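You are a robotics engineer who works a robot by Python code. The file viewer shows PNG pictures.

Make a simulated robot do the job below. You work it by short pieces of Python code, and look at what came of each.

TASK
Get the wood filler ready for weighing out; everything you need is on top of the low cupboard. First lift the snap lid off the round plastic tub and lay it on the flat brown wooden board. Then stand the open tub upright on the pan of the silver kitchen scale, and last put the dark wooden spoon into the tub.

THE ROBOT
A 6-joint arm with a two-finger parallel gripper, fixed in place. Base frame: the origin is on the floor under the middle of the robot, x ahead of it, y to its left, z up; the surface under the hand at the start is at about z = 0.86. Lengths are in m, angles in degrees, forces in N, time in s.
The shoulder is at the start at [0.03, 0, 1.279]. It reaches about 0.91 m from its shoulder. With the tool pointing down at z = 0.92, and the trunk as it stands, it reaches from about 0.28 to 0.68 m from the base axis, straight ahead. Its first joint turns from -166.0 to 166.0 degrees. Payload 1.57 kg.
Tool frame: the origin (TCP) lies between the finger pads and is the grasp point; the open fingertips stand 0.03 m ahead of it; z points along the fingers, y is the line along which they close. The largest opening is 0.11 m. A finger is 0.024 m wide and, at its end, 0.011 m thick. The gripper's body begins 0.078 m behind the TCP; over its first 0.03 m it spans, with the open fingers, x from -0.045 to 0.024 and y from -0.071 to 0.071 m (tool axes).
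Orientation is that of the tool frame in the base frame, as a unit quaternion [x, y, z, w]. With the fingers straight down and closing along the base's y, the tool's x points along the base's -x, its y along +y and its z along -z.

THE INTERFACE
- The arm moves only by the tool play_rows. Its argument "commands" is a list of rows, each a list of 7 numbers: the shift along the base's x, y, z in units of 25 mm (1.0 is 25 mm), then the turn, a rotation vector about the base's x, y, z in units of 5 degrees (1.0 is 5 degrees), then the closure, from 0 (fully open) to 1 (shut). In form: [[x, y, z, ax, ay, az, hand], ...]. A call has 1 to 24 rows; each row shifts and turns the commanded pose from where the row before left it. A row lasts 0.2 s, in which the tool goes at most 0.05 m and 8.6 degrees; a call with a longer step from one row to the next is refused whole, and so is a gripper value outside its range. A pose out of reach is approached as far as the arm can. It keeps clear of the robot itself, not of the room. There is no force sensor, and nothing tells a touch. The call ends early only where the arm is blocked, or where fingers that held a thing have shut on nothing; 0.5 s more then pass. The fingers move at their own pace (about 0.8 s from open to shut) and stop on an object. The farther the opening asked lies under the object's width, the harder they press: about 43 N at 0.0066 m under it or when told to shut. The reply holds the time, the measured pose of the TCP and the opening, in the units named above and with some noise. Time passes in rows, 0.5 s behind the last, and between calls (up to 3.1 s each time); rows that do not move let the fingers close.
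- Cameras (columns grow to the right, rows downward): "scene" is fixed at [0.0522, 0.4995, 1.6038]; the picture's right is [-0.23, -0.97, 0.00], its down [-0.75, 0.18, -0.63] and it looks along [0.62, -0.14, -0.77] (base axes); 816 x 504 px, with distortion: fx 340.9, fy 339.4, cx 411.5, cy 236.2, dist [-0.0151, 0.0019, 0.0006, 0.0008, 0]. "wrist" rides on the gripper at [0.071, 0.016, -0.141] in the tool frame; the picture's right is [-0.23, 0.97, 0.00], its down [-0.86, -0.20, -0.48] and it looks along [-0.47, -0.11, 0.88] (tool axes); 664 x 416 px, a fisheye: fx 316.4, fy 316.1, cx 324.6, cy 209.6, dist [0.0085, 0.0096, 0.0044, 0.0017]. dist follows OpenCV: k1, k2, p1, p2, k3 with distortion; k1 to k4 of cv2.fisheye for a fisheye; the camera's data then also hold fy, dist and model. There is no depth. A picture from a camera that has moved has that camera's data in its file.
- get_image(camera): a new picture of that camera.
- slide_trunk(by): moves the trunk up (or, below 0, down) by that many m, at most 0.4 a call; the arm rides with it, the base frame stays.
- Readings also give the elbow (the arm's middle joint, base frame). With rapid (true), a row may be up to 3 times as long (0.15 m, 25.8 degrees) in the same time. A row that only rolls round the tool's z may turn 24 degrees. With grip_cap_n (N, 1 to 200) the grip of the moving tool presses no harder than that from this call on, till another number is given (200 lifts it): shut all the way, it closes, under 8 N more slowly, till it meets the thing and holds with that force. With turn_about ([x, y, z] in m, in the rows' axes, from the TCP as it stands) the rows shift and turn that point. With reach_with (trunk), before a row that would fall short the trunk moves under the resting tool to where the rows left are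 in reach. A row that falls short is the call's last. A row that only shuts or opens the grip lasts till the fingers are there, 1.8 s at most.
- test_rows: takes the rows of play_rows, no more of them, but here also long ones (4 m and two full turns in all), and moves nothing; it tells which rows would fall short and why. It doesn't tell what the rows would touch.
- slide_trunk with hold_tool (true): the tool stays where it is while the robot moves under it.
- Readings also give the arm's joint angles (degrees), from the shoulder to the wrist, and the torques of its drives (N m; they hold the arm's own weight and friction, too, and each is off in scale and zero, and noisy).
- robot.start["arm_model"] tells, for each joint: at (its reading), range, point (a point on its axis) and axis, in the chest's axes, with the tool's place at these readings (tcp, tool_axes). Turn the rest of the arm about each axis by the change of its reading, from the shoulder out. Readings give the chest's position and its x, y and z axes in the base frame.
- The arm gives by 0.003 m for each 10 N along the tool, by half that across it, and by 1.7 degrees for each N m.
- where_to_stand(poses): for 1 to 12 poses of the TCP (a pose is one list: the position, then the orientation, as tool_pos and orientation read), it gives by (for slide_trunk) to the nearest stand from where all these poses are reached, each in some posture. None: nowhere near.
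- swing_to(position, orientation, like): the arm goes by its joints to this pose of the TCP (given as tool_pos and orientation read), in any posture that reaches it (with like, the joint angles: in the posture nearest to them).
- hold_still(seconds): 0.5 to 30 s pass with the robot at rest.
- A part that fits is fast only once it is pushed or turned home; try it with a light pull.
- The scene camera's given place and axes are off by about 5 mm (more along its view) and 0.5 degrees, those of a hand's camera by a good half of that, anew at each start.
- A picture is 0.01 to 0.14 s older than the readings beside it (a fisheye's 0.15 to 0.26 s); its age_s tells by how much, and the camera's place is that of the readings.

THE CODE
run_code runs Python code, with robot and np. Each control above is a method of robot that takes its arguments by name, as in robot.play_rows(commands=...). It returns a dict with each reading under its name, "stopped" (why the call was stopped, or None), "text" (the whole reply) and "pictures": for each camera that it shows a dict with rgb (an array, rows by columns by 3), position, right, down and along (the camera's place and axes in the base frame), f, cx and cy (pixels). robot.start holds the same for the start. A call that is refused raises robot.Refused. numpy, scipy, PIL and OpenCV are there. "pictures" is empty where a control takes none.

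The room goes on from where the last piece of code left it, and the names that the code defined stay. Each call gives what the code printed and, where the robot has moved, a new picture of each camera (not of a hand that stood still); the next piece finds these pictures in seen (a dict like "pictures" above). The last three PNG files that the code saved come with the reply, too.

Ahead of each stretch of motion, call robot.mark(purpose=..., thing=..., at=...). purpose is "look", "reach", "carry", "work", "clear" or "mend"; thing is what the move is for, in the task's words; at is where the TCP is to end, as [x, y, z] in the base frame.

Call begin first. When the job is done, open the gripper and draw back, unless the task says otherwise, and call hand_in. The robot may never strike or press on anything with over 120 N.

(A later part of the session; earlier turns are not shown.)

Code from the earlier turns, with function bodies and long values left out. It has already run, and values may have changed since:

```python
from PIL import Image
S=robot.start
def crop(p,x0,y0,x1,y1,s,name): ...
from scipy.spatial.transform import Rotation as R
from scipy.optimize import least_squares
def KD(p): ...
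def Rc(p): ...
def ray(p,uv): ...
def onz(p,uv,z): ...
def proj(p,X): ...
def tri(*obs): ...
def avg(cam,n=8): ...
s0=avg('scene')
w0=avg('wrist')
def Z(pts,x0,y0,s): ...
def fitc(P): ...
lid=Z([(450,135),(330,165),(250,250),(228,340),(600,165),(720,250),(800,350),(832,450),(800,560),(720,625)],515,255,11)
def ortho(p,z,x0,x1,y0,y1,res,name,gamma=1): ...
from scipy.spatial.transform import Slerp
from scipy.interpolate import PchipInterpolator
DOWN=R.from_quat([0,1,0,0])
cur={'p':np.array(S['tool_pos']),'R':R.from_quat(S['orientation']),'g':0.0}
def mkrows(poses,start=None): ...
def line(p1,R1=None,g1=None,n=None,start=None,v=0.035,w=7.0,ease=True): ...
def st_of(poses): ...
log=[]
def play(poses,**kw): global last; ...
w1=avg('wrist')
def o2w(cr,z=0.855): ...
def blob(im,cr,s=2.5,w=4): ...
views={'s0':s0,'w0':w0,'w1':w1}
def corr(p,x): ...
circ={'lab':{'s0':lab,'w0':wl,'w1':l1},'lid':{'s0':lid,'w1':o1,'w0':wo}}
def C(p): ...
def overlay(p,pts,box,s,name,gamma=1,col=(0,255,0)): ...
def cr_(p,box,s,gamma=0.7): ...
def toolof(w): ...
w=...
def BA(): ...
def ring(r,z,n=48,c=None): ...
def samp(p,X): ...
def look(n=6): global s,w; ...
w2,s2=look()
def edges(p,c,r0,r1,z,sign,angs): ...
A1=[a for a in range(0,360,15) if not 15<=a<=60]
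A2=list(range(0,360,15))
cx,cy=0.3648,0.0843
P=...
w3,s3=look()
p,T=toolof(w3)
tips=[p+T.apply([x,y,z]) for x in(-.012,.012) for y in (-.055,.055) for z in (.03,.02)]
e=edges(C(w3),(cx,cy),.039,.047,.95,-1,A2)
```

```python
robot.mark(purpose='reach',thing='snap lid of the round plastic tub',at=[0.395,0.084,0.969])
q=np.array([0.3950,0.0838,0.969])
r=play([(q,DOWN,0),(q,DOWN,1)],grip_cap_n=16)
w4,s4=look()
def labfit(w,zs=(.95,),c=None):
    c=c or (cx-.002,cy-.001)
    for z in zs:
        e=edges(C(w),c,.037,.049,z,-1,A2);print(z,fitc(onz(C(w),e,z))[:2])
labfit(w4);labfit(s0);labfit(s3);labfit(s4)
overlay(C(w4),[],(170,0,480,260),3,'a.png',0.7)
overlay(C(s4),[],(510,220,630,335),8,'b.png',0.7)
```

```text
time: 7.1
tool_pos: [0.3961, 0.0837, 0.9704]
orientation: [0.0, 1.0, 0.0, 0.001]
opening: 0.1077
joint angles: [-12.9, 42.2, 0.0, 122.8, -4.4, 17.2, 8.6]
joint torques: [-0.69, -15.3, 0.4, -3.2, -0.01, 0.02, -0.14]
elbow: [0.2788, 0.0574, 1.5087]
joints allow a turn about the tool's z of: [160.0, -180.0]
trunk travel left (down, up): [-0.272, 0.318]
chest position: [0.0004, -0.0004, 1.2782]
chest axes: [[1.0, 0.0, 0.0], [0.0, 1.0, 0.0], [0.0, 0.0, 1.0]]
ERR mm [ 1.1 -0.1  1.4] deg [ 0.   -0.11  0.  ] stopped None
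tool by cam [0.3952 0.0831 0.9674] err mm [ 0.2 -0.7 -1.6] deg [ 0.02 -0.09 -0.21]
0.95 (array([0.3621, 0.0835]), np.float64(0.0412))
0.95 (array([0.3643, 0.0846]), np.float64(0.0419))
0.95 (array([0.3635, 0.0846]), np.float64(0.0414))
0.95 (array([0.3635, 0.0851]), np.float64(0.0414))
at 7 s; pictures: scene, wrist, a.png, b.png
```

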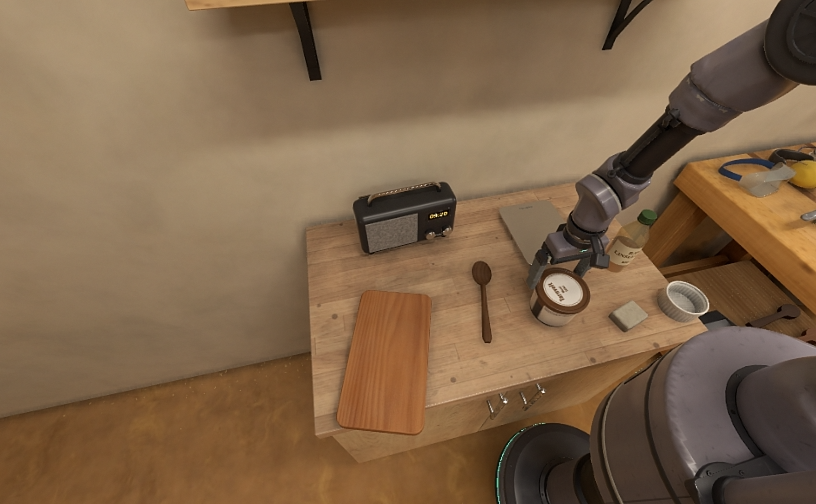

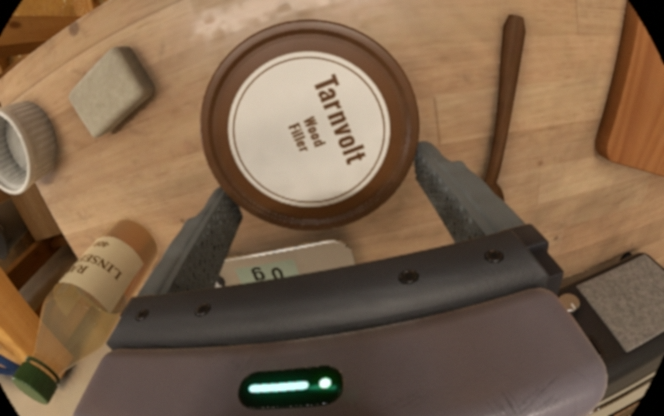

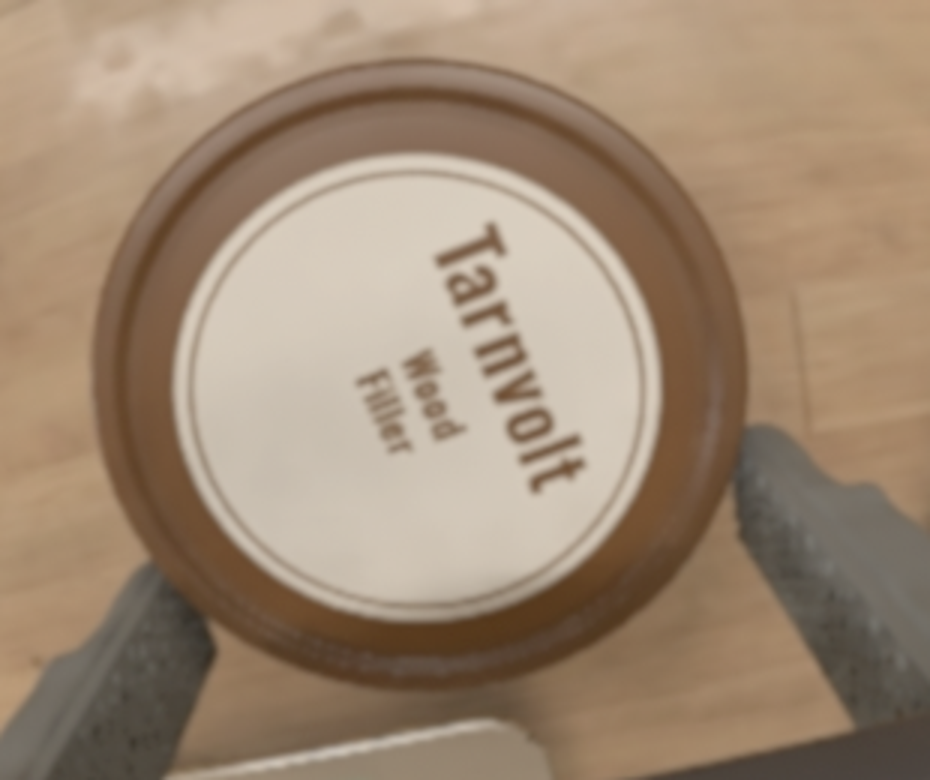

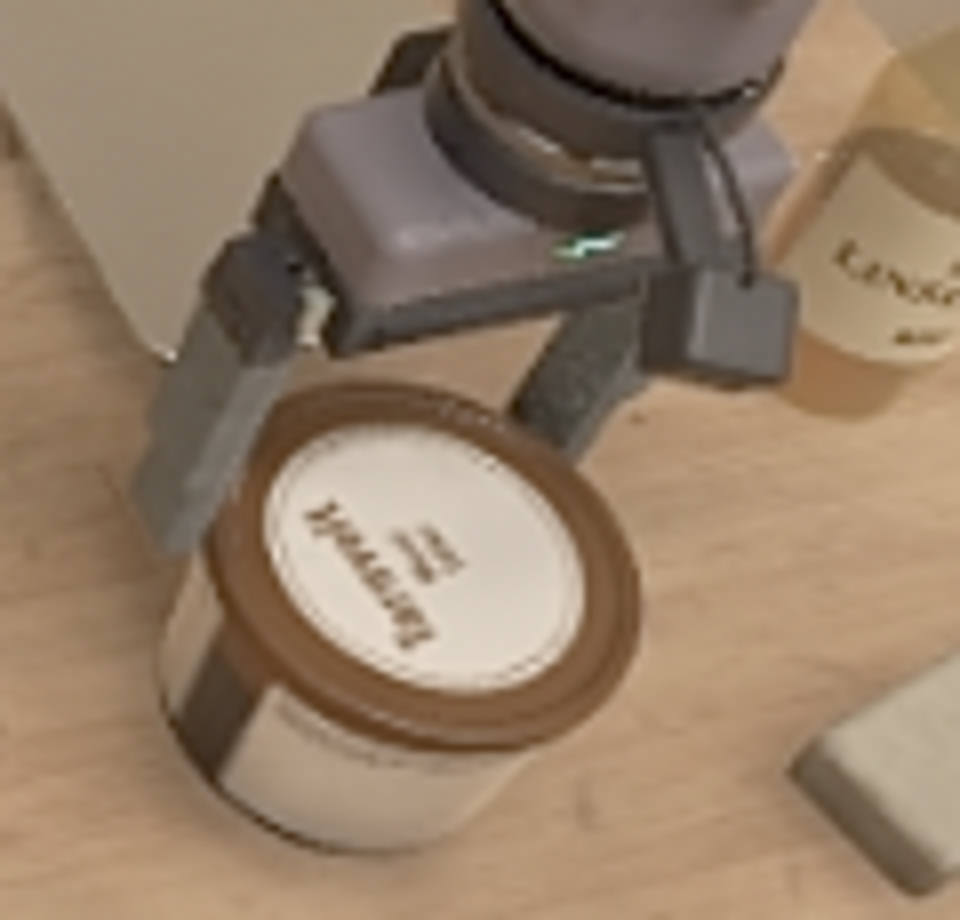

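```python
robot.mark(purpose='work',thing='snap lid of the round plastic tub',at=[0.395,0.084,0.985])
r=play([(q+[0,0,dz],DOWN,1) for dz in (.002,.005,.010,.016)])
w5,s5=look()
labfit(w5,(.966,));labfit(s5,(.966,))
overlay(C(w5),[],(170,0,480,260),3,'a.png',0.7)
overlay(C(s5),[],(510,220,630,335),8,'b.png',0.7)
```

```text
time: 8.4
tool_pos: [0.3952, 0.0826, 0.9863]
orientation: [0.001, 1.0, 0.001, -0.001]
opening: 0.1077
joint angles: [-12.7, 39.6, 0.0, 123.3, -4.5, 19.8, 7.3]
joint torques: [-0.8, -15.25, 0.19, -3.18, -0.07, -0.04, -0.15]
elbow: [0.273, 0.0557, 1.5198]
joints allow a turn about the tool's z of: [160.0, -180.0]
trunk travel left (down, up): [-0.272, 0.318]
chest position: [0.0005, -0.0004, 1.2781]
chest axes: [[1.0, 0.0, -0.0001], [0.0, 1.0, 0.0], [0.0001, 0.0, 1.0]]
ERR mm [ 0.2 -1.2  1.3] deg [ 0.11  0.11 -0.11] stopped None
tool by cam [0.3957 0.0835 0.9844] err mm [ 0.7 -0.3 -0.6] deg [ 0.09  0.11 -0.13]
0.966 (array([0.3626, 0.0838]), np.float64(0.0415))
0.966 (array([0.3636, 0.0841]), np.float64(0.0415))
at 8 s; pictures: scene, wrist, a.png, b.png
```

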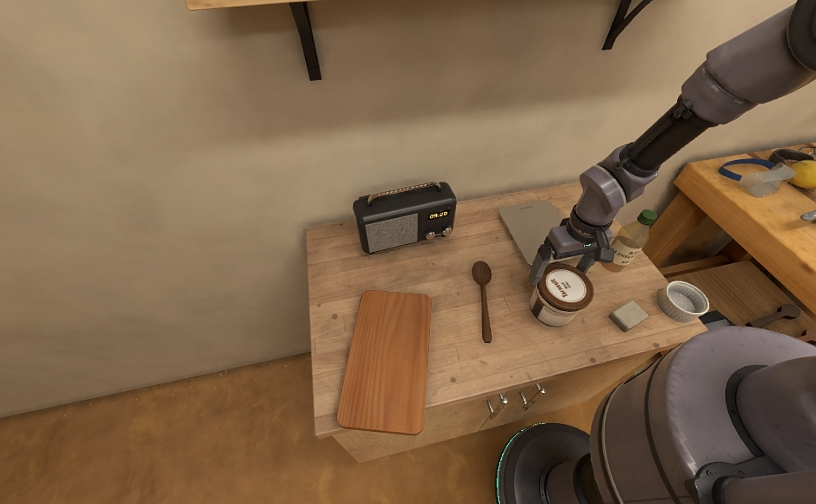

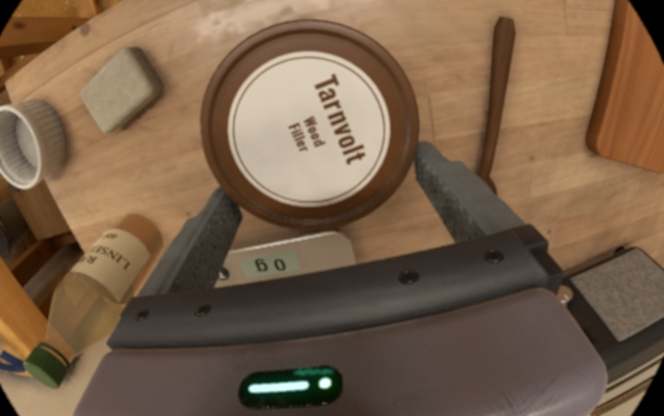

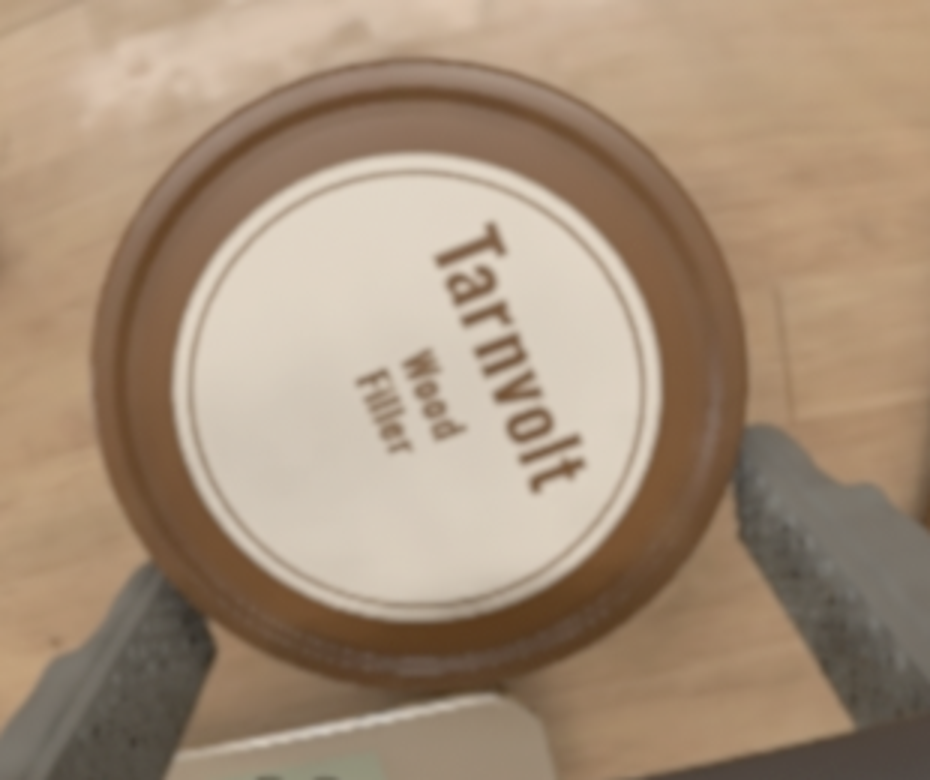

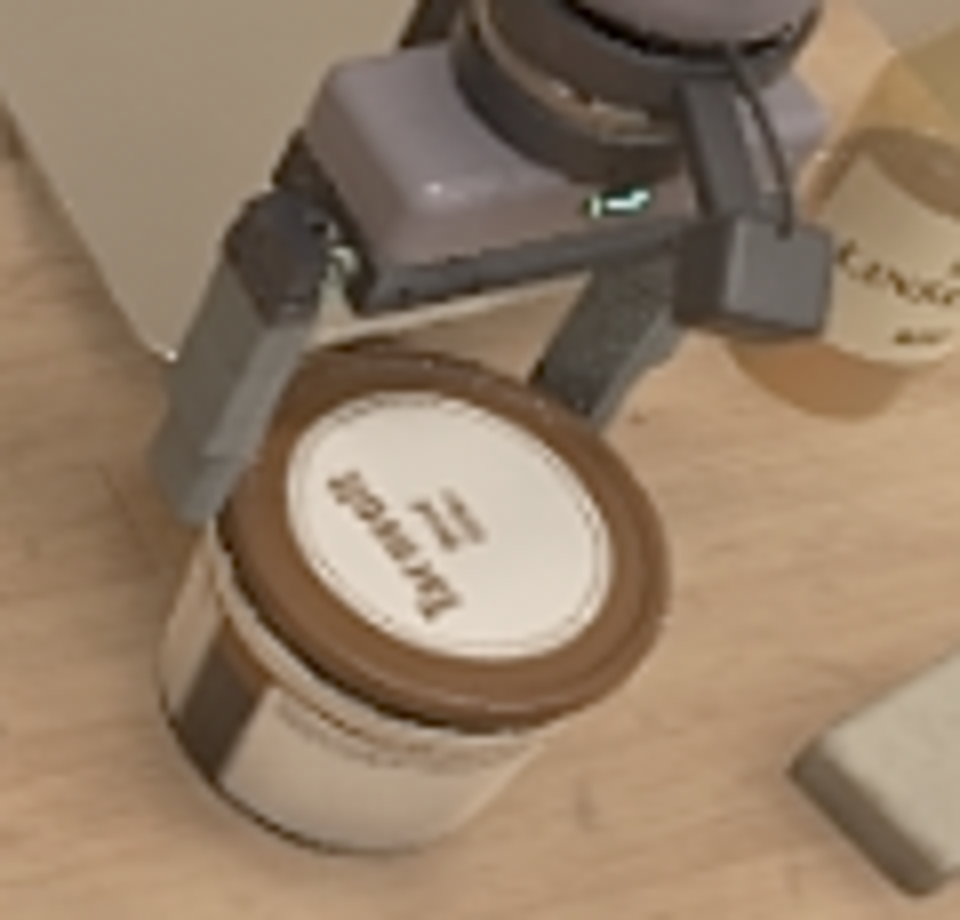

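```python
rows=[]
for z in (0.858,0.876):
    rows.append(np.hstack([ortho(C(p),z,0.36,0.52,0.32,0.48,0.0005,None) for p in (s0,w0,w1,w3)]))
im=np.vstack(rows)
for k in range(0,im.shape[1],80): im[::4,k]=(0,255,0)
for k in range(0,im.shape[0],80): im[k,::4]=(0,255,0)
Image.fromarray(im).save('a.png')
B=onz(C(s0),[(362,290),(432,295),(423,436),(336,427)],0.876);print(B,B.mean(0))
# profile across right edge
e=(B[2]-B[1]);e/=np.linalg.norm(e);nrm=np.array([e[1],-e[0],0])
for z in (0.872,0.876,0.880):
  print(z)
  for nm,p in [('s0',s0),('w1',w1),('w3',w3)]:
    ts=np.arange(-0.024,0.02,0.002)
    v=np.mean([samp(C(p),(B[1]+e*a)*[1,1,0]+[0,0,z]+ts[:,None]*nrm)[:,0] for a in np.arange(.03,.12,.01)],0);print(nm,v.round().astype(int))
```

```text
[[0.51   0.5184 0.876 ]
 [0.4566 0.3551 0.876 ]
 [0.1702 0.4523 0.876 ]
 [0.2227 0.6092 0.876 ]] [0.3399 0.4837 0.876 ]
0.872
s0 [174 172 170 169 167 164 161 158 156 155 154 158 150 146 154 149 144 141
 144 148 150 150]
w1 [164 161 158 153 148 142 133 113  87  72  73  78  83  87  90  95 106 122
 135 141 140 137]
w3 [156 149 139 121  90  69  72  78  84  88  92  94  96 101 112 131 144 146
 143 140 139 140]
0.876
s0 [171 170 169 168 166 165 163 160 157 156 155 159 151 146 154 149 144 141
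 143 148 150 150]
w1 [158 154 148 142 133 114  87  72  73  78  83  87  91  96 107 123 136 141
 140 136 135 136]
w3 [136 115  82  68  73  80  86  90  93  95  98 104 120 138 146 145 142 139
 139 142 144 145]
0.88
s0 [171 170 169 169 167 166 163 160 156 155 155 158 151 146 154 150 145 141
 144 148 150 150]
w1 [149 143 133 114  88  72  73  78  83  87  91  97 108 125 137 141 139 136
 135 137 139 141]
w3 [ 75  69  75  82  87  91  94  96 100 110 129 143 146 143 140 139 141 143
 145 145 142 139]
at 8 s; pictures: a.png
```

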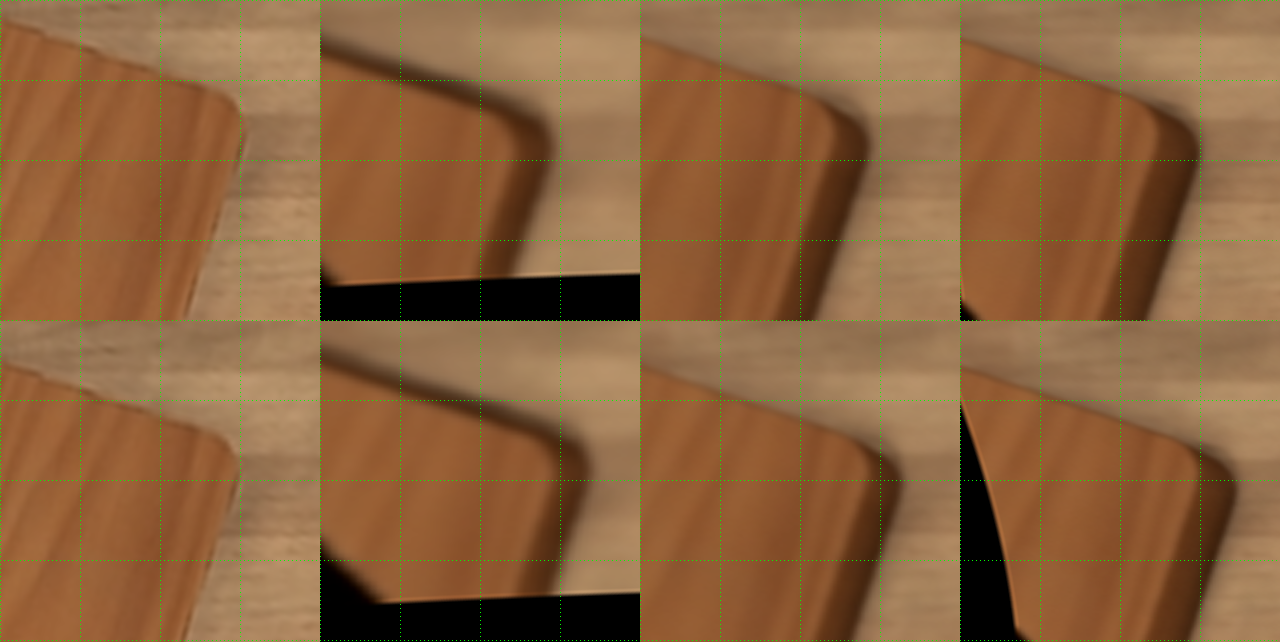

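```python
AM=S['arm_model'];Q0=np.array(AM['at']);RG=np.array(AM['range'])
def fk(q,chest=1.2782,allp=False):
    Rm=np.eye(3);t=np.zeros(3);pts=[]
    for i in range(7):
        ax=np.array(AM['axis'][i]);pt=np.array(AM['point'][i]);pts.append(Rm@pt+t+[0,0,chest])
        if np.linalg.norm(ax)<.5: continue
        Ri=R.from_rotvec(ax/np.linalg.norm(ax)*np.radians(q[i]-Q0[i])).as_matrix()
        t=t+Rm@(pt-Ri@pt);Rm=Rm@Ri
    p=Rm@np.array(AM['tcp'])+t+[0,0,chest];T=R.from_matrix(Rm@np.array(AM['tool_axes']).T)
    return (p,T,np.array(pts)) if allp else (p,T)
idx=[0,1,3,4,5,6]
def ik(p,T,q0,chest=1.2782):
    def f(x):
        q=np.zeros(7);q[idx]=x;a,b=fk(q,chest);return np.r_[(a-p)*1000,np.degrees((b*T.inv()).as_rotvec())*3,(x-np.array(q0)[idx])*0.002]
    s=least_squares(f,np.array(q0)[idx]);q=np.zeros(7);q[idx]=s.x;return q,np.linalg.norm(s.fun[:6])
def ikpath(P,q0=None,chest=None,every=1):
    q=np.array(last['joint angles'] if q0 is None else q0);chest=chest or last['chest position'][2]
    for i,(p,T,g) in enumerate(P):
        q,e=ik(p,T,q,chest)
        if i%every==0 or i==len(P)-1: print(i,np.round(p,3),round(g,2),q[idx].round(0),round(e,1))
    return q
for l in log: print(fk(l['joint angles'])[0])
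def spline(way,n=None,start=None,v=0.04,w=7.0,ramp=(3,3)):
    """way: list of (pos,R,g); smooth path through them, eased at both ends"""
    st=start or cur
    way=[(st['p'],st['R'],st['g'])]+list(way)
    Pp=np.array([a[0] for a in way],float);Rs=R.concatenate([a[1] for a in way]);G=[a[2] for a in way]
    seg=np.maximum(np.linalg.norm(np.diff(Pp,axis=0),axis=1)/v,np.degrees((Rs[1:]*Rs[:-1].inv()).magnitude())/w)
    u=np.r_[0,np.cumsum(seg)];f=PchipInterpolator(u,Pp);sl=Slerp(u,Rs)
    uu=np.linspace(0,u[-1],400);RR=sl(uu)
    ds=np.maximum(np.linalg.norm(np.diff(f(uu),axis=0),axis=1)/v,np.degrees((RR[1:]*RR[:-1].inv()).magnitude())/w);sa=np.r_[0,np.cumsum(ds)]
    n=n or int(np.ceil(sa[-1]+sum(ramp)/2))
    wt=np.minimum(1,np.minimum((np.arange(n)+1)/(ramp[0]+1),(n-np.arange(n))/(ramp[1]+1)))
    ui=np.interp(np.cumsum(wt)/wt.sum()*sa[-1],sa,uu).clip(0,u[-1])
    return [(f(a),sl(a),float(np.interp(a,u,G))) for a in ui]
P=spline([([0.395,0.11,1.012],DOWN,1),([0.393,0.25,1.02],DOWN,1),([0.386,0.455,0.965],DOWN,1),([0.384,0.48,0.918],DOWN,1)])
ikpath(P);print(robot.test_rows(commands=mkrows(P))['text'])
```

```text
[0.3582 0.0295 1.0709]
[0.3985 0.085  0.9913]
[0.3971 0.0835 0.9683]
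[0.3959 0.0836 0.9683]
[0.3955 0.0829 0.9842]
0 [0.395 0.089 0.993] 1.0 [-14.  38. 123.  -5.  21.   8.] 0.0
1 [0.395 0.101 1.007] 1.0 [-15.  36. 123.  -6.  24.   9.] 0.0
2 [0.395 0.127 1.014] 1.0 [-19.  36. 121.  -7.  26.  13.] 0.0
3 [0.395 0.165 1.018] 1.0 [-24.  36. 119.  -7.  29.  17.] 0.0
4 [0.394 0.202 1.019] 1.0 [-29.  38. 115.  -8.  32.  21.] 0.0
5 [0.393 0.239 1.02 ] 1.0 [-33.  39. 111.  -9.  34.  25.] 0.0
6 [0.392 0.276 1.019] 1.0 [-37.  42. 106. -10.  38.  28.] 0.0
7 [0.391 0.313 1.015] 1.0 [-41.  45. 100. -10.  41.  30.] 0.0
8 [0.39  0.35  1.008] 1.0 [-44.  48.  94. -11.  44.  33.] 0.0
9 [0.389 0.386 0.998] 1.0 [-47.  52.  87. -12.  47.  35.] 0.0
10 [0.388 0.421 0.985] 1.0 [-50.  57.  79. -13.  50.  36.] 0.0
11 [0.386 0.453 0.966] 1.0 [-52.  63.  71. -14.  54.  38.] 0.0
12 [0.385 0.47  0.944] 1.0 [-53.  68.  65. -15.  55.  38.] 0.0
13 [0.384 0.477 0.927] 1.0 [-53.  71.  62. -15.  55.  39.] 0.0
14 [0.384 0.48  0.918] 1.0 [-54.  72.  60. -15.  56.  39.] 0.0
every row is in reach
at 8 s; pictures: scene, wrist
```

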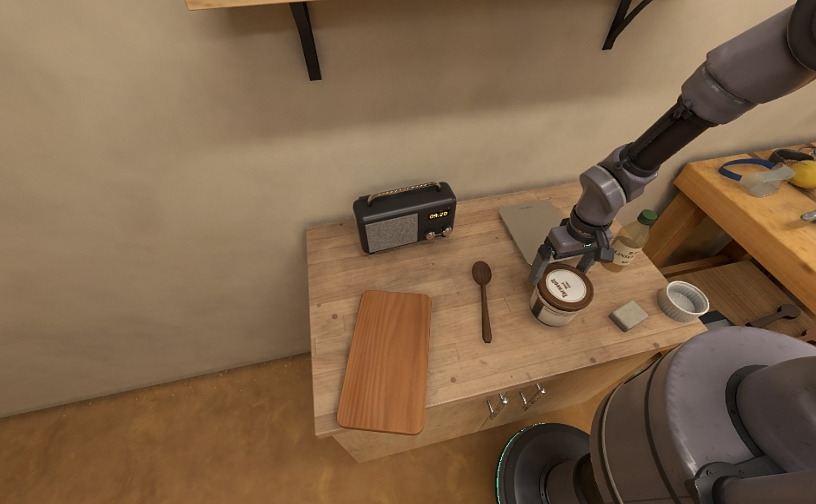

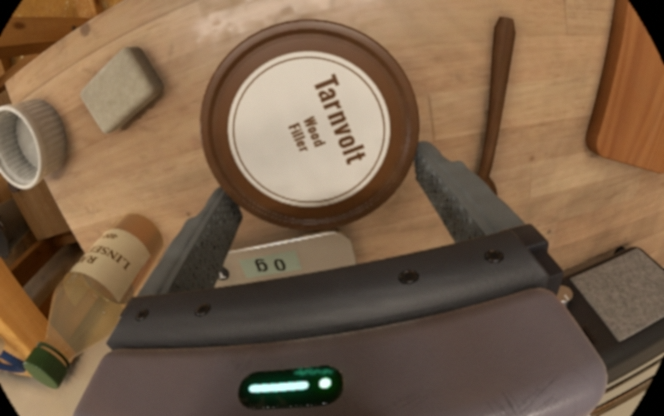

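```python
P=spline([([0.395,0.10,1.010],DOWN,1),([0.393,0.25,1.02],DOWN,1),([0.386,0.455,0.96],DOWN,1),([0.384,0.48,0.911],DOWN,1)])+[(np.array([0.384,0.48,0.9065]),DOWN,1)]
robot.mark(purpose='carry',thing='snap lid',at=[0.384,0.48,0.9065])
r=play(P)
w6,s6=look()
overlay(C(w6),[],(170,0,480,260),3,'a.png',0.7)
overlay(C(s6),[],(320,260,460,440),5,'b.png',0.7)
```

```text
time: 12.6
tool_pos: [0.3837, 0.4794, 0.9123]
orientation: [-0.001, 1.0, 0.0, 0.0]
opening: 0.1071
joint angles: [-53.6, 73.4, 0.0, 59.3, -14.7, 55.3, 38.9]
joint torques: [-0.44, -17.21, 0.13, -4.4, 0.09, -0.33, -0.18]
elbow: [0.2316, 0.2738, 1.3421]
joints allow a turn about the tool's z of: [130.0, -210.0]
trunk travel left (down, up): [-0.272, 0.318]
chest position: [-0.001, -0.001, 1.2788]
chest axes: [[1.0, 0.0, 0.0004], [0.0, 1.0, 0.0006], [-0.0004, -0.0006, 1.0]]
ERR mm [-0.3 -0.6  5.8] deg [0.   0.   0.11] stopped None
tool by cam [0.3852 0.4791 0.9109] err mm [ 1.2 -0.9  4.4] deg [-0.1   0.02 -0.  ]
at 13 s; pictures: scene, wrist, a.png, b.png
```

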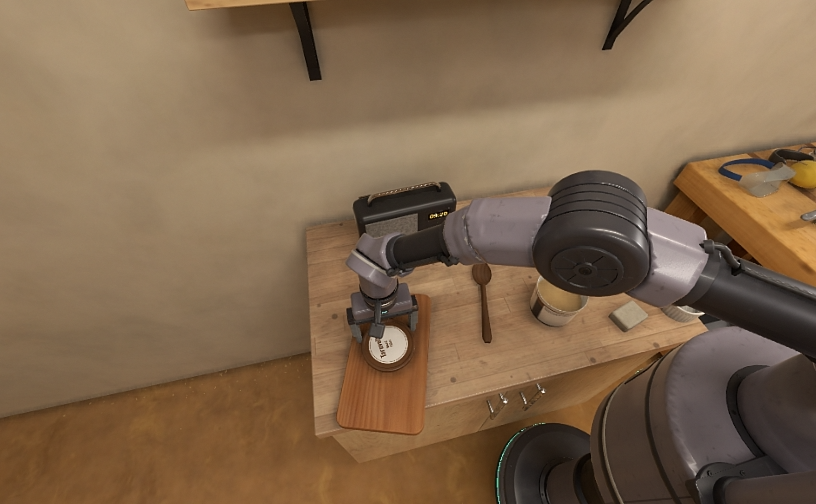

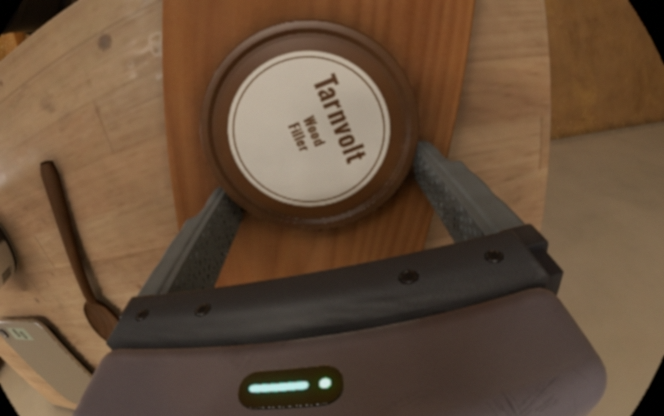

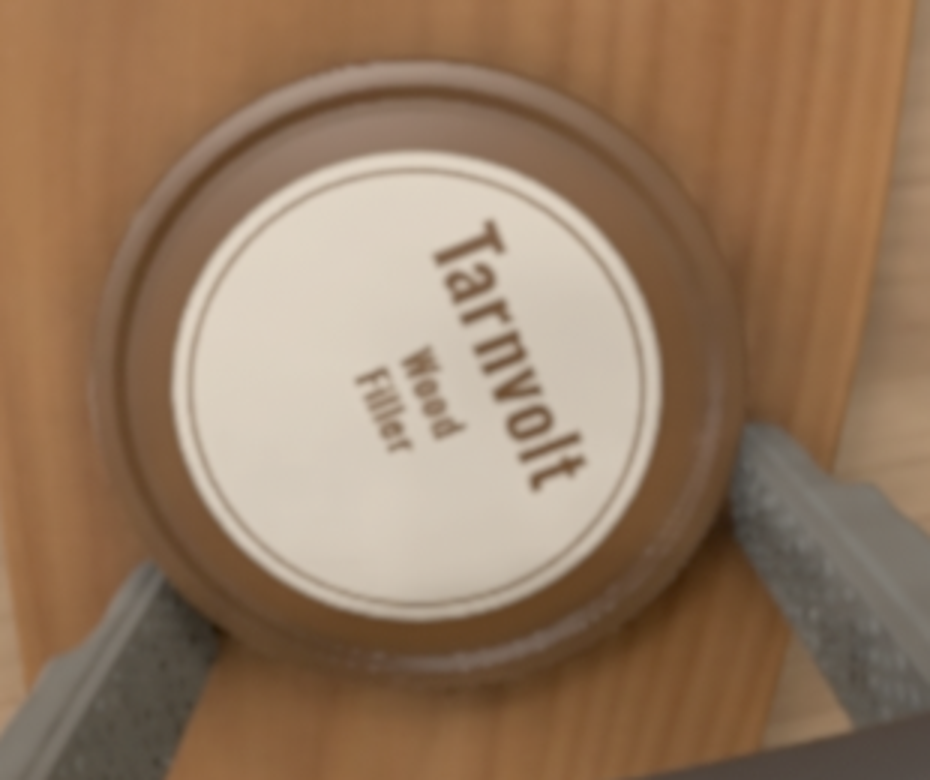

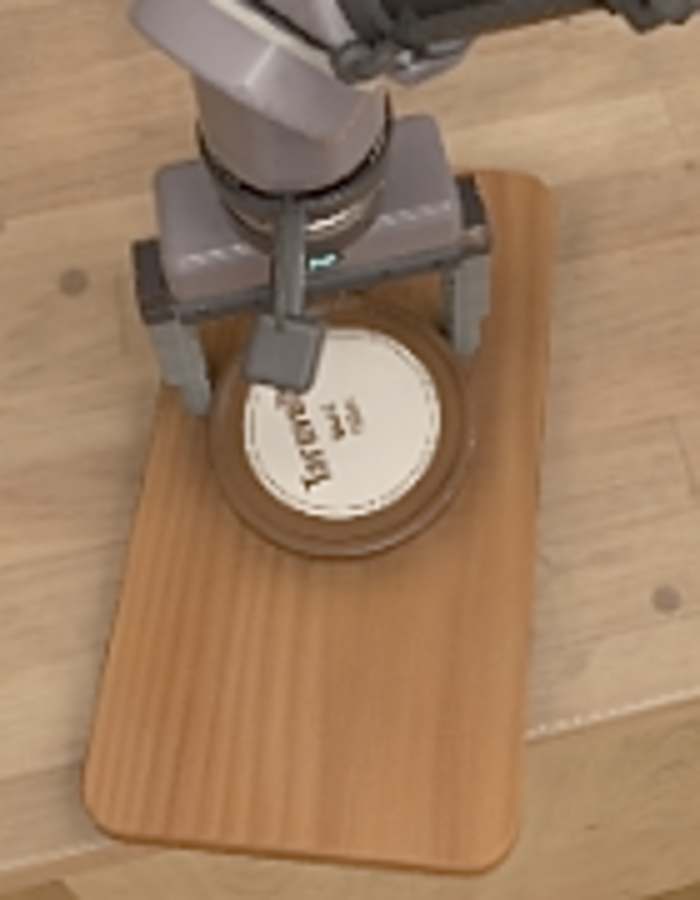

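```python
cx,cy=0.3640,0.0848
print(fk(last['joint angles'],1.2788)[0])
overlay(C(s6),np.vstack([ring(.055,.949),ring(.049,.859)]),(520,260,600,335),13,'a.png',0.7)
overlay(C(s5),np.vstack([ring(.055,.949),ring(.053,.92),ring(.049,.859)]),(520,260,600,335),13,'b.png',0.7)
overlay(C(w6),[],(0,140,160,400),4,'c.png',0.6)
```

```text
[0.3841 0.4799 0.9108]
at 13 s; pictures: a.png, b.png, c.png
```

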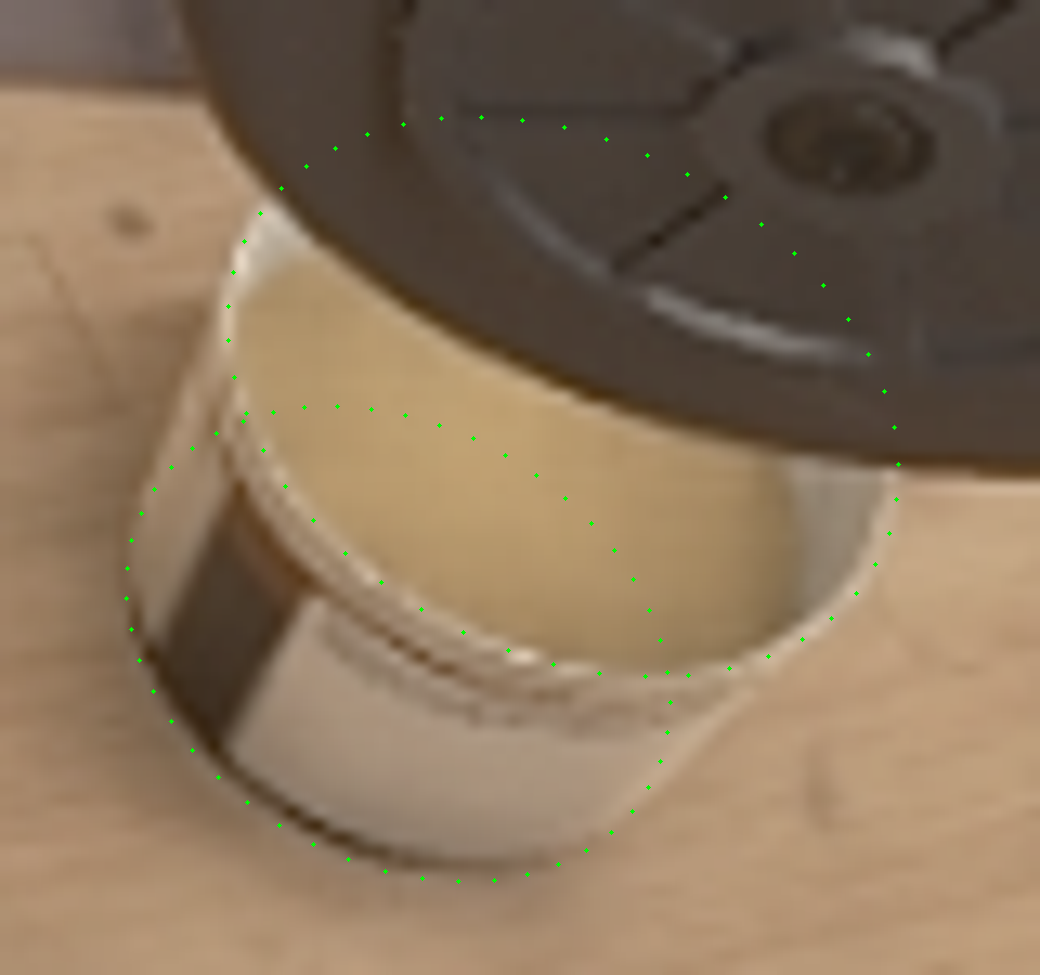

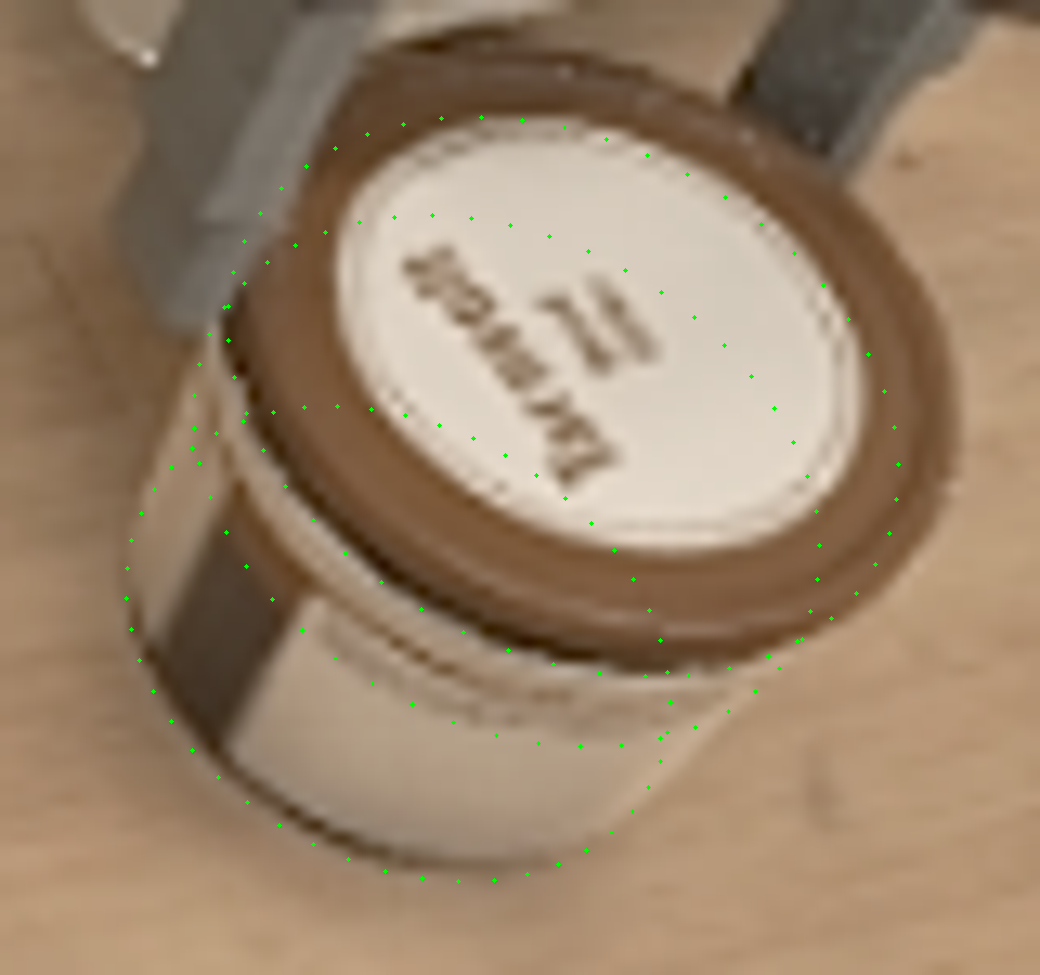

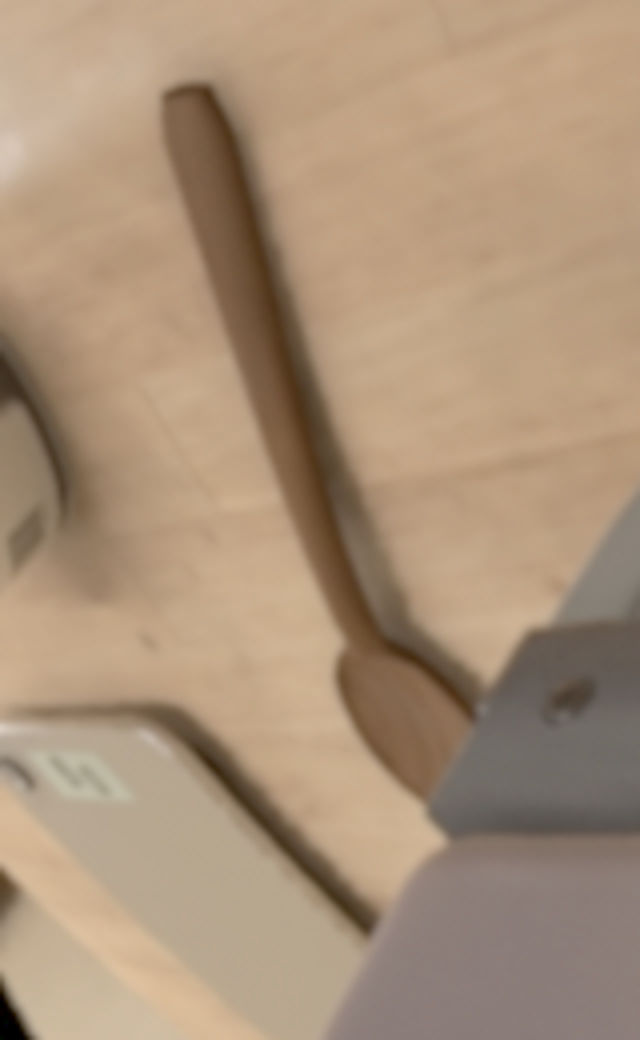

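```python
def ori(head,pitch): return R.from_euler('z',head,degrees=True)*R.from_euler('y',-(90-pitch),degrees=True)*DOWN
print(ori(-60,45).as_matrix())
qn=np.array(last['joint angles'])
def ikto(p,T,q0,chest=1.2782,n=12):
    p0,T0=fk(q0,chest);q=q0
    for a,b,g in line(p,T,n=n,start={'p':p0,'R':T0,'g':0},ease=False): q,e=ik(a,b,q,chest)
    return q,e
for h in (-90,-75,-60,-45):
    T=ori(h,45);z=T.apply([0,0,1]);g=np.array([cx,cy,0.899])-0.008*z
    q1,e1=ikto(g-0.09*z,T,qn);q2,e2=ikto(g,T,q1);print(h,q1[idx].round(),q2[idx].round(),round(e2,1),fk(q2,allp=True)[2][5])
    for h2 in (-60,-30):
        T2=ori(h2,45);q3,e=ikto(np.array([0.605,0.008,0.919])-0.008*T2.apply([0,0,1]),T2,q2);print('   scale',h2,q3[idx].round(),round(e,1))
for pt in (45,55,65):
    q4,e=ikto(np.array([0.36,0.252,0.888]),ori(-16,pt),q3);print('spoon',pt,q4[idx].round(),round(e,1),fk(q4,allp=True)[2][5])
SC=onz(C(s0),Z([(188,140),(440,95),(635,380),(350,435)],460,180,5),0.877);print(SC,SC.mean(0))
ortho(C(s0),0.877,0.44,0.72,-0.11,0.13,0.0004,'a.png');
```

```text
[[-0.3536  0.866   0.3536]
 [ 0.6124  0.5    -0.6124]
 [-0.7071 -0.     -0.7071]]
-90 [-44.  60.  98. -55.  73. 142.] [-38.  67. 103. -61.  61. 153.] 0.0 [0.3641 0.2624 1.0764]
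   scale -60 [-18.  70.  83. -88.  54. 127.] 0.0
   scale -30 [ -13.   64.  103. -136.   42.  154.] 0.0
-75 [-49.  56. 110. -63.  63. 149.] [-42.  65. 111. -74.  55. 160.] 0.0 [0.3181 0.2563 1.0764]
   scale -60 [-18.  70.  83. -88.  54. 127.] 0.0
   scale -30 [ -13.   64.  103. -136.   42.  154.] 0.0
-60 [-54.  54. 121. -76.  55. 159.] [-44.  64. 119. -93.  52. 171.] 0.0 [0.2752 0.2386 1.0764]
   scale -60 [-18.  70.  83. -88.  54. 127.] 0.0
   scale -30 [ -13.   64.  103. -136.   42.  154.] 0.0
-45 [-57.  52. 133. -96.  51. 173.] [ -45.   64.  127. -116.   54.  182.] 0.0 [0.2385 0.2104 1.0764]
   scale -60 [-18.  70.  83. -88.  54. 127.] 0.0
   scale -30 [ -13.   64.  103. -136.   42.  154.] 0.0
spoon 45 [ -61.   67.  117. -121.   54.  172.] 0.0 [0.1948 0.2994 1.0597]
spoon 55 [ -56.   62.  119. -120.   41.  172.] 0.0 [0.2259 0.2905 1.087 ]
spoon 65 [ -51.   59.  118. -116.   28.  167.] 0.0 [0.2612 0.2804 1.1082]
[[ 0.698   0.0866  0.877 ]
 [ 0.6983 -0.0782  0.877 ]
 [ 0.4757 -0.0746  0.877 ]
 [ 0.4783  0.0882  0.877 ]] [0.5876 0.0055 0.877 ]
at 13 s; pictures: a.png
```

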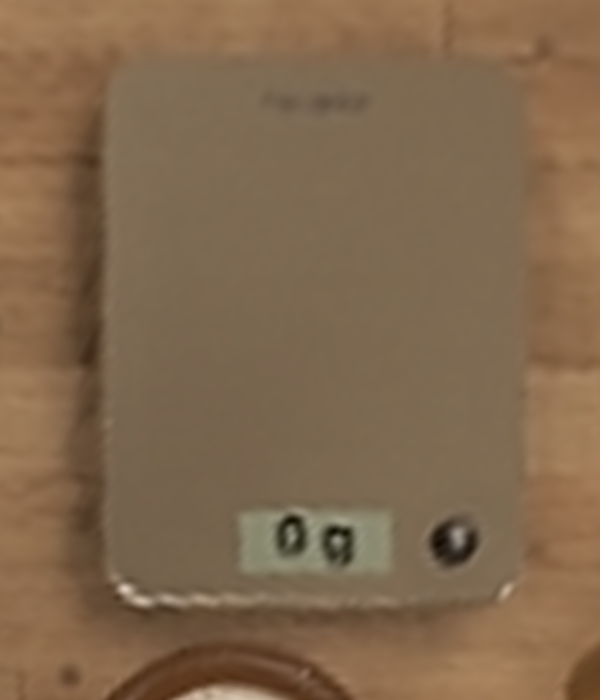

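```python
def ori(head,pitch): return R.from_euler('z',head,degrees=True)*R.from_euler('y',-(90-pitch),degrees=True)*DOWN*R.from_euler('z',180,degrees=True)
def mix(A,B,t): return R.from_rotvec((B*A.inv()).as_rotvec()*t)*A
TG=ori(-70,45);zg=TG.apply([0,0,1]);G=np.array([cx,cy,0.901])-0.008*zg
pre=G-0.07*zg;print(G,pre)
P0=[(np.array([0.384,0.48,0.9105]),DOWN,1),(np.array([0.384,0.48,0.9105]),DOWN,0),(np.array([0.387,0.48,0.916]),DOWN,0),(np.array([0.390,0.48,0.935]),DOWN,0)]
P1=spline([([0.388,0.455,0.975],mix(DOWN,TG,0.1),0),([0.36,0.30,1.02],mix(DOWN,TG,0.65),0),(G-0.125*zg,TG,0),(pre,TG,0)],start=st_of(P0),w=8.2,ramp=(1,2))
ikpath(P0+P1);print(robot.test_rows(commands=mkrows(P1,st_of(P0)))['text'])
```

```text
[0.3621 0.0901 0.9067] [0.3451 0.1366 0.9562]
0 [0.384 0.48  0.91 ] 1 [-54.  73.  59. -15.  55.  39.] 0.0
1 [0.384 0.48  0.91 ] 0 [-54.  73.  59. -15.  55.  39.] 0.0
2 [0.387 0.48  0.916] 0 [-53.  73.  59. -15.  56.  39.] 0.0
3 [0.39  0.48  0.935] 0 [-53.  71.  60. -15.  58.  38.] 0.0
4 [0.389 0.472 0.951] 0.0 [-53.  69.  61. -17.  61.  33.] 0.0
5 [0.388 0.455 0.975] 0.0 [-52.  66.  62. -19.  67.  24.] 0.0
6 [0.386 0.438 0.985] 0.0 [-52.  65.  62. -22.  72.  16.] 0.0
7 [0.383 0.42  0.994] 0.0 [-51.  64.  64. -25.  76.   8.] 0.0
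8 [0.38  0.402 1.001] 0.0 [-51.  63.  65. -28.  79.   1.] 0.0
9 [0.377 0.384 1.008] 0.0 [-51.  62.  67. -31.  81.  -6.] 0.0
10 [0.373 0.365 1.013] 0.0 [-51.  61.  70. -34.  83. -12.] 0.0
11 [0.369 0.346 1.017] 0.0 [-52.  59.  73. -37.  83. -18.] 0.0
12 [0.365 0.326 1.019] 0.0 [-52.  58.  77. -40.  83. -23.] 0.0
13 [0.361 0.306 1.02 ] 0.0 [-52.  56.  81. -43.  82. -27.] 0.0
14 [0.356 0.284 1.02 ] 0.0 [-53.  55.  86. -46.  80. -31.] 0.0
15 [0.35  0.261 1.017] 0.0 [-53.  54.  92. -48.  77. -33.] 0.0
16 [0.342 0.236 1.013] 0.0 [-54.  52.  98. -52.  74. -34.] 0.0
17 [0.336 0.211 1.007] 0.0 [-54.  52. 104. -55.  70. -35.] 0.0
18 [0.332 0.186 1.   ] 0.0 [-54.  52. 110. -60.  66. -34.] 0.0
19 [0.335 0.159 0.984] 0.0 [-53.  53. 114. -65.  62. -31.] 0.0
20 [0.341 0.144 0.966] 0.0 [-50.  56. 114. -68.  59. -27.] 0.0
21 [0.345 0.137 0.956] 0.0 [-49.  57. 114. -69.  58. -26.] 0.0
every row is in reach
at 13 s; pictures: scene, wrist
```

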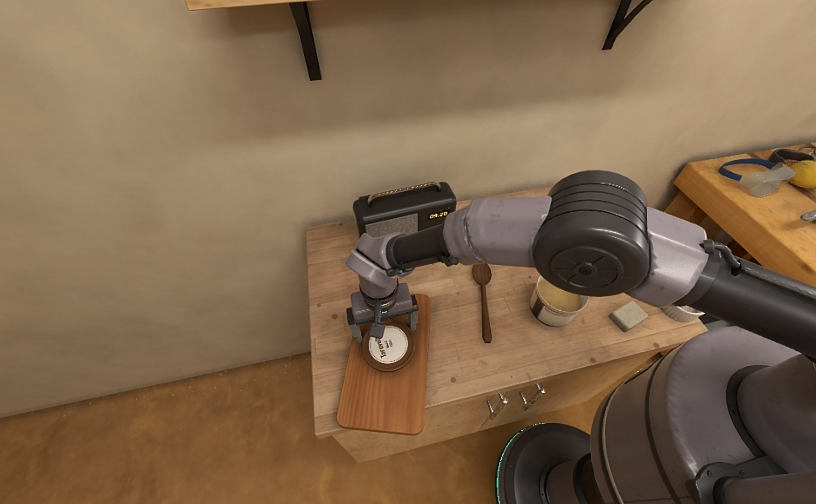

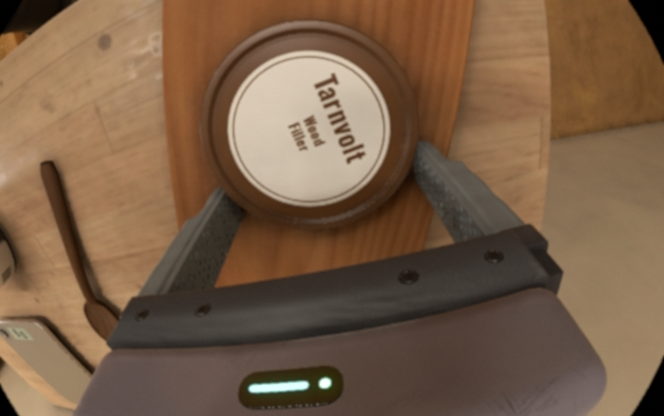

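```python
pre=G-0.08*zg
P0=[(np.array([0.384,0.48,0.9105]),DOWN,1),(np.array([0.384,0.48,0.9105]),DOWN,0)]
robot.mark(purpose='clear',thing='snap lid',at=[0.384,0.48,0.9105])
r=play(P0)
assert r['opening']>0.109 and not r['stopped']
Pa=[(np.array([0.387,0.48,0.916]),DOWN,0),(np.array([0.390,0.48,0.933]),DOWN,0)]
P1=spline([([0.388,0.455,0.97],mix(DOWN,TG,0.1),0),([0.36,0.30,1.015],mix(DOWN,TG,0.65),0),(G-0.125*zg,TG,0),(pre,TG,0)],start=st_of(Pa),w=8.2,ramp=(1,2))
robot.mark(purpose='reach',thing='open tub',at=[float(v) for v in G.round(4)])
r=play(Pa+P1)
w7,s7=look()
def fingers(p,T,h=.055,zs=(.03,)): return np.array([p+T.apply([x,y,z]) for x in(-.012,.012) for y in (-h,h) for z in zs])
p,T=toolof(w7)
overlay(C(w7),np.vstack([ring(.0555,.949),ring(.049,.859),fingers(p,T,zs=np.arange(.03,.111,.01))]),(170,40,480,300),3,'a.png',0.7)
overlay(C(s7),np.vstack([ring(.0555,.949),fingers(p,T)]),(490,240,610,345),8,'b.png',0.7)
```

```text
time: 13.3
tool_pos: [0.3838, 0.4795, 0.9123]
orientation: [-0.001, 1.0, 0.0, 0.0]
opening: 0.1101
joint angles: [-53.6, 73.2, 0.0, 59.5, -14.7, 55.1, 38.9]
joint torques: [-0.05, -21.13, 0.19, -5.25, 0.08, -0.1, -0.18]
elbow: [0.231, 0.273, 1.3435]
joints allow a turn about the tool's z of: [130.0, -210.0]
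trunk travel left (down, up): [-0.272, 0.318]
chest position: [-0.0002, -0.0005, 1.2789]
chest axes: [[1.0, 0.0, 0.0001], [0.0, 1.0, 0.0001], [-0.0001, -0.0001, 1.0]]
ERR mm [-0.2 -0.5  1.8] deg [0.   0.   0.11] stopped None
time: 17.6
tool_pos: [0.3421, 0.1436, 0.9627]
orientation: [0.756, -0.532, 0.312, 0.221]
opening: 0.1101
joint angles: [-50.1, 56.1, 0.0, 113.7, -67.8, 59.3, -27.4]
joint torques: [-0.16, -16.44, 0.22, -1.57, -0.26, 0.57, -0.09]
elbow: [0.2281, 0.236, 1.4388]
joints allow a turn about the tool's z of: [200.0, -140.0]
trunk travel left (down, up): [-0.272, 0.318]
chest position: [-0.0001, -0.0004, 1.279]
chest axes: [[1.0, 0.0, 0.0], [0.0, 1.0, 0.0], [0.0, 0.0, 1.0]]
ERR mm [-0.6  0.3 -0.5] deg [ 0.01  0.14 -0.32] stopped None
tool by cam [0.3433 0.1433 0.962 ] err mm [ 0.6  0.1 -1.2] deg [ 0.12 -0.01 -0.3 ]
at 18 s; pictures: scene, wrist, a.png, b.png
```

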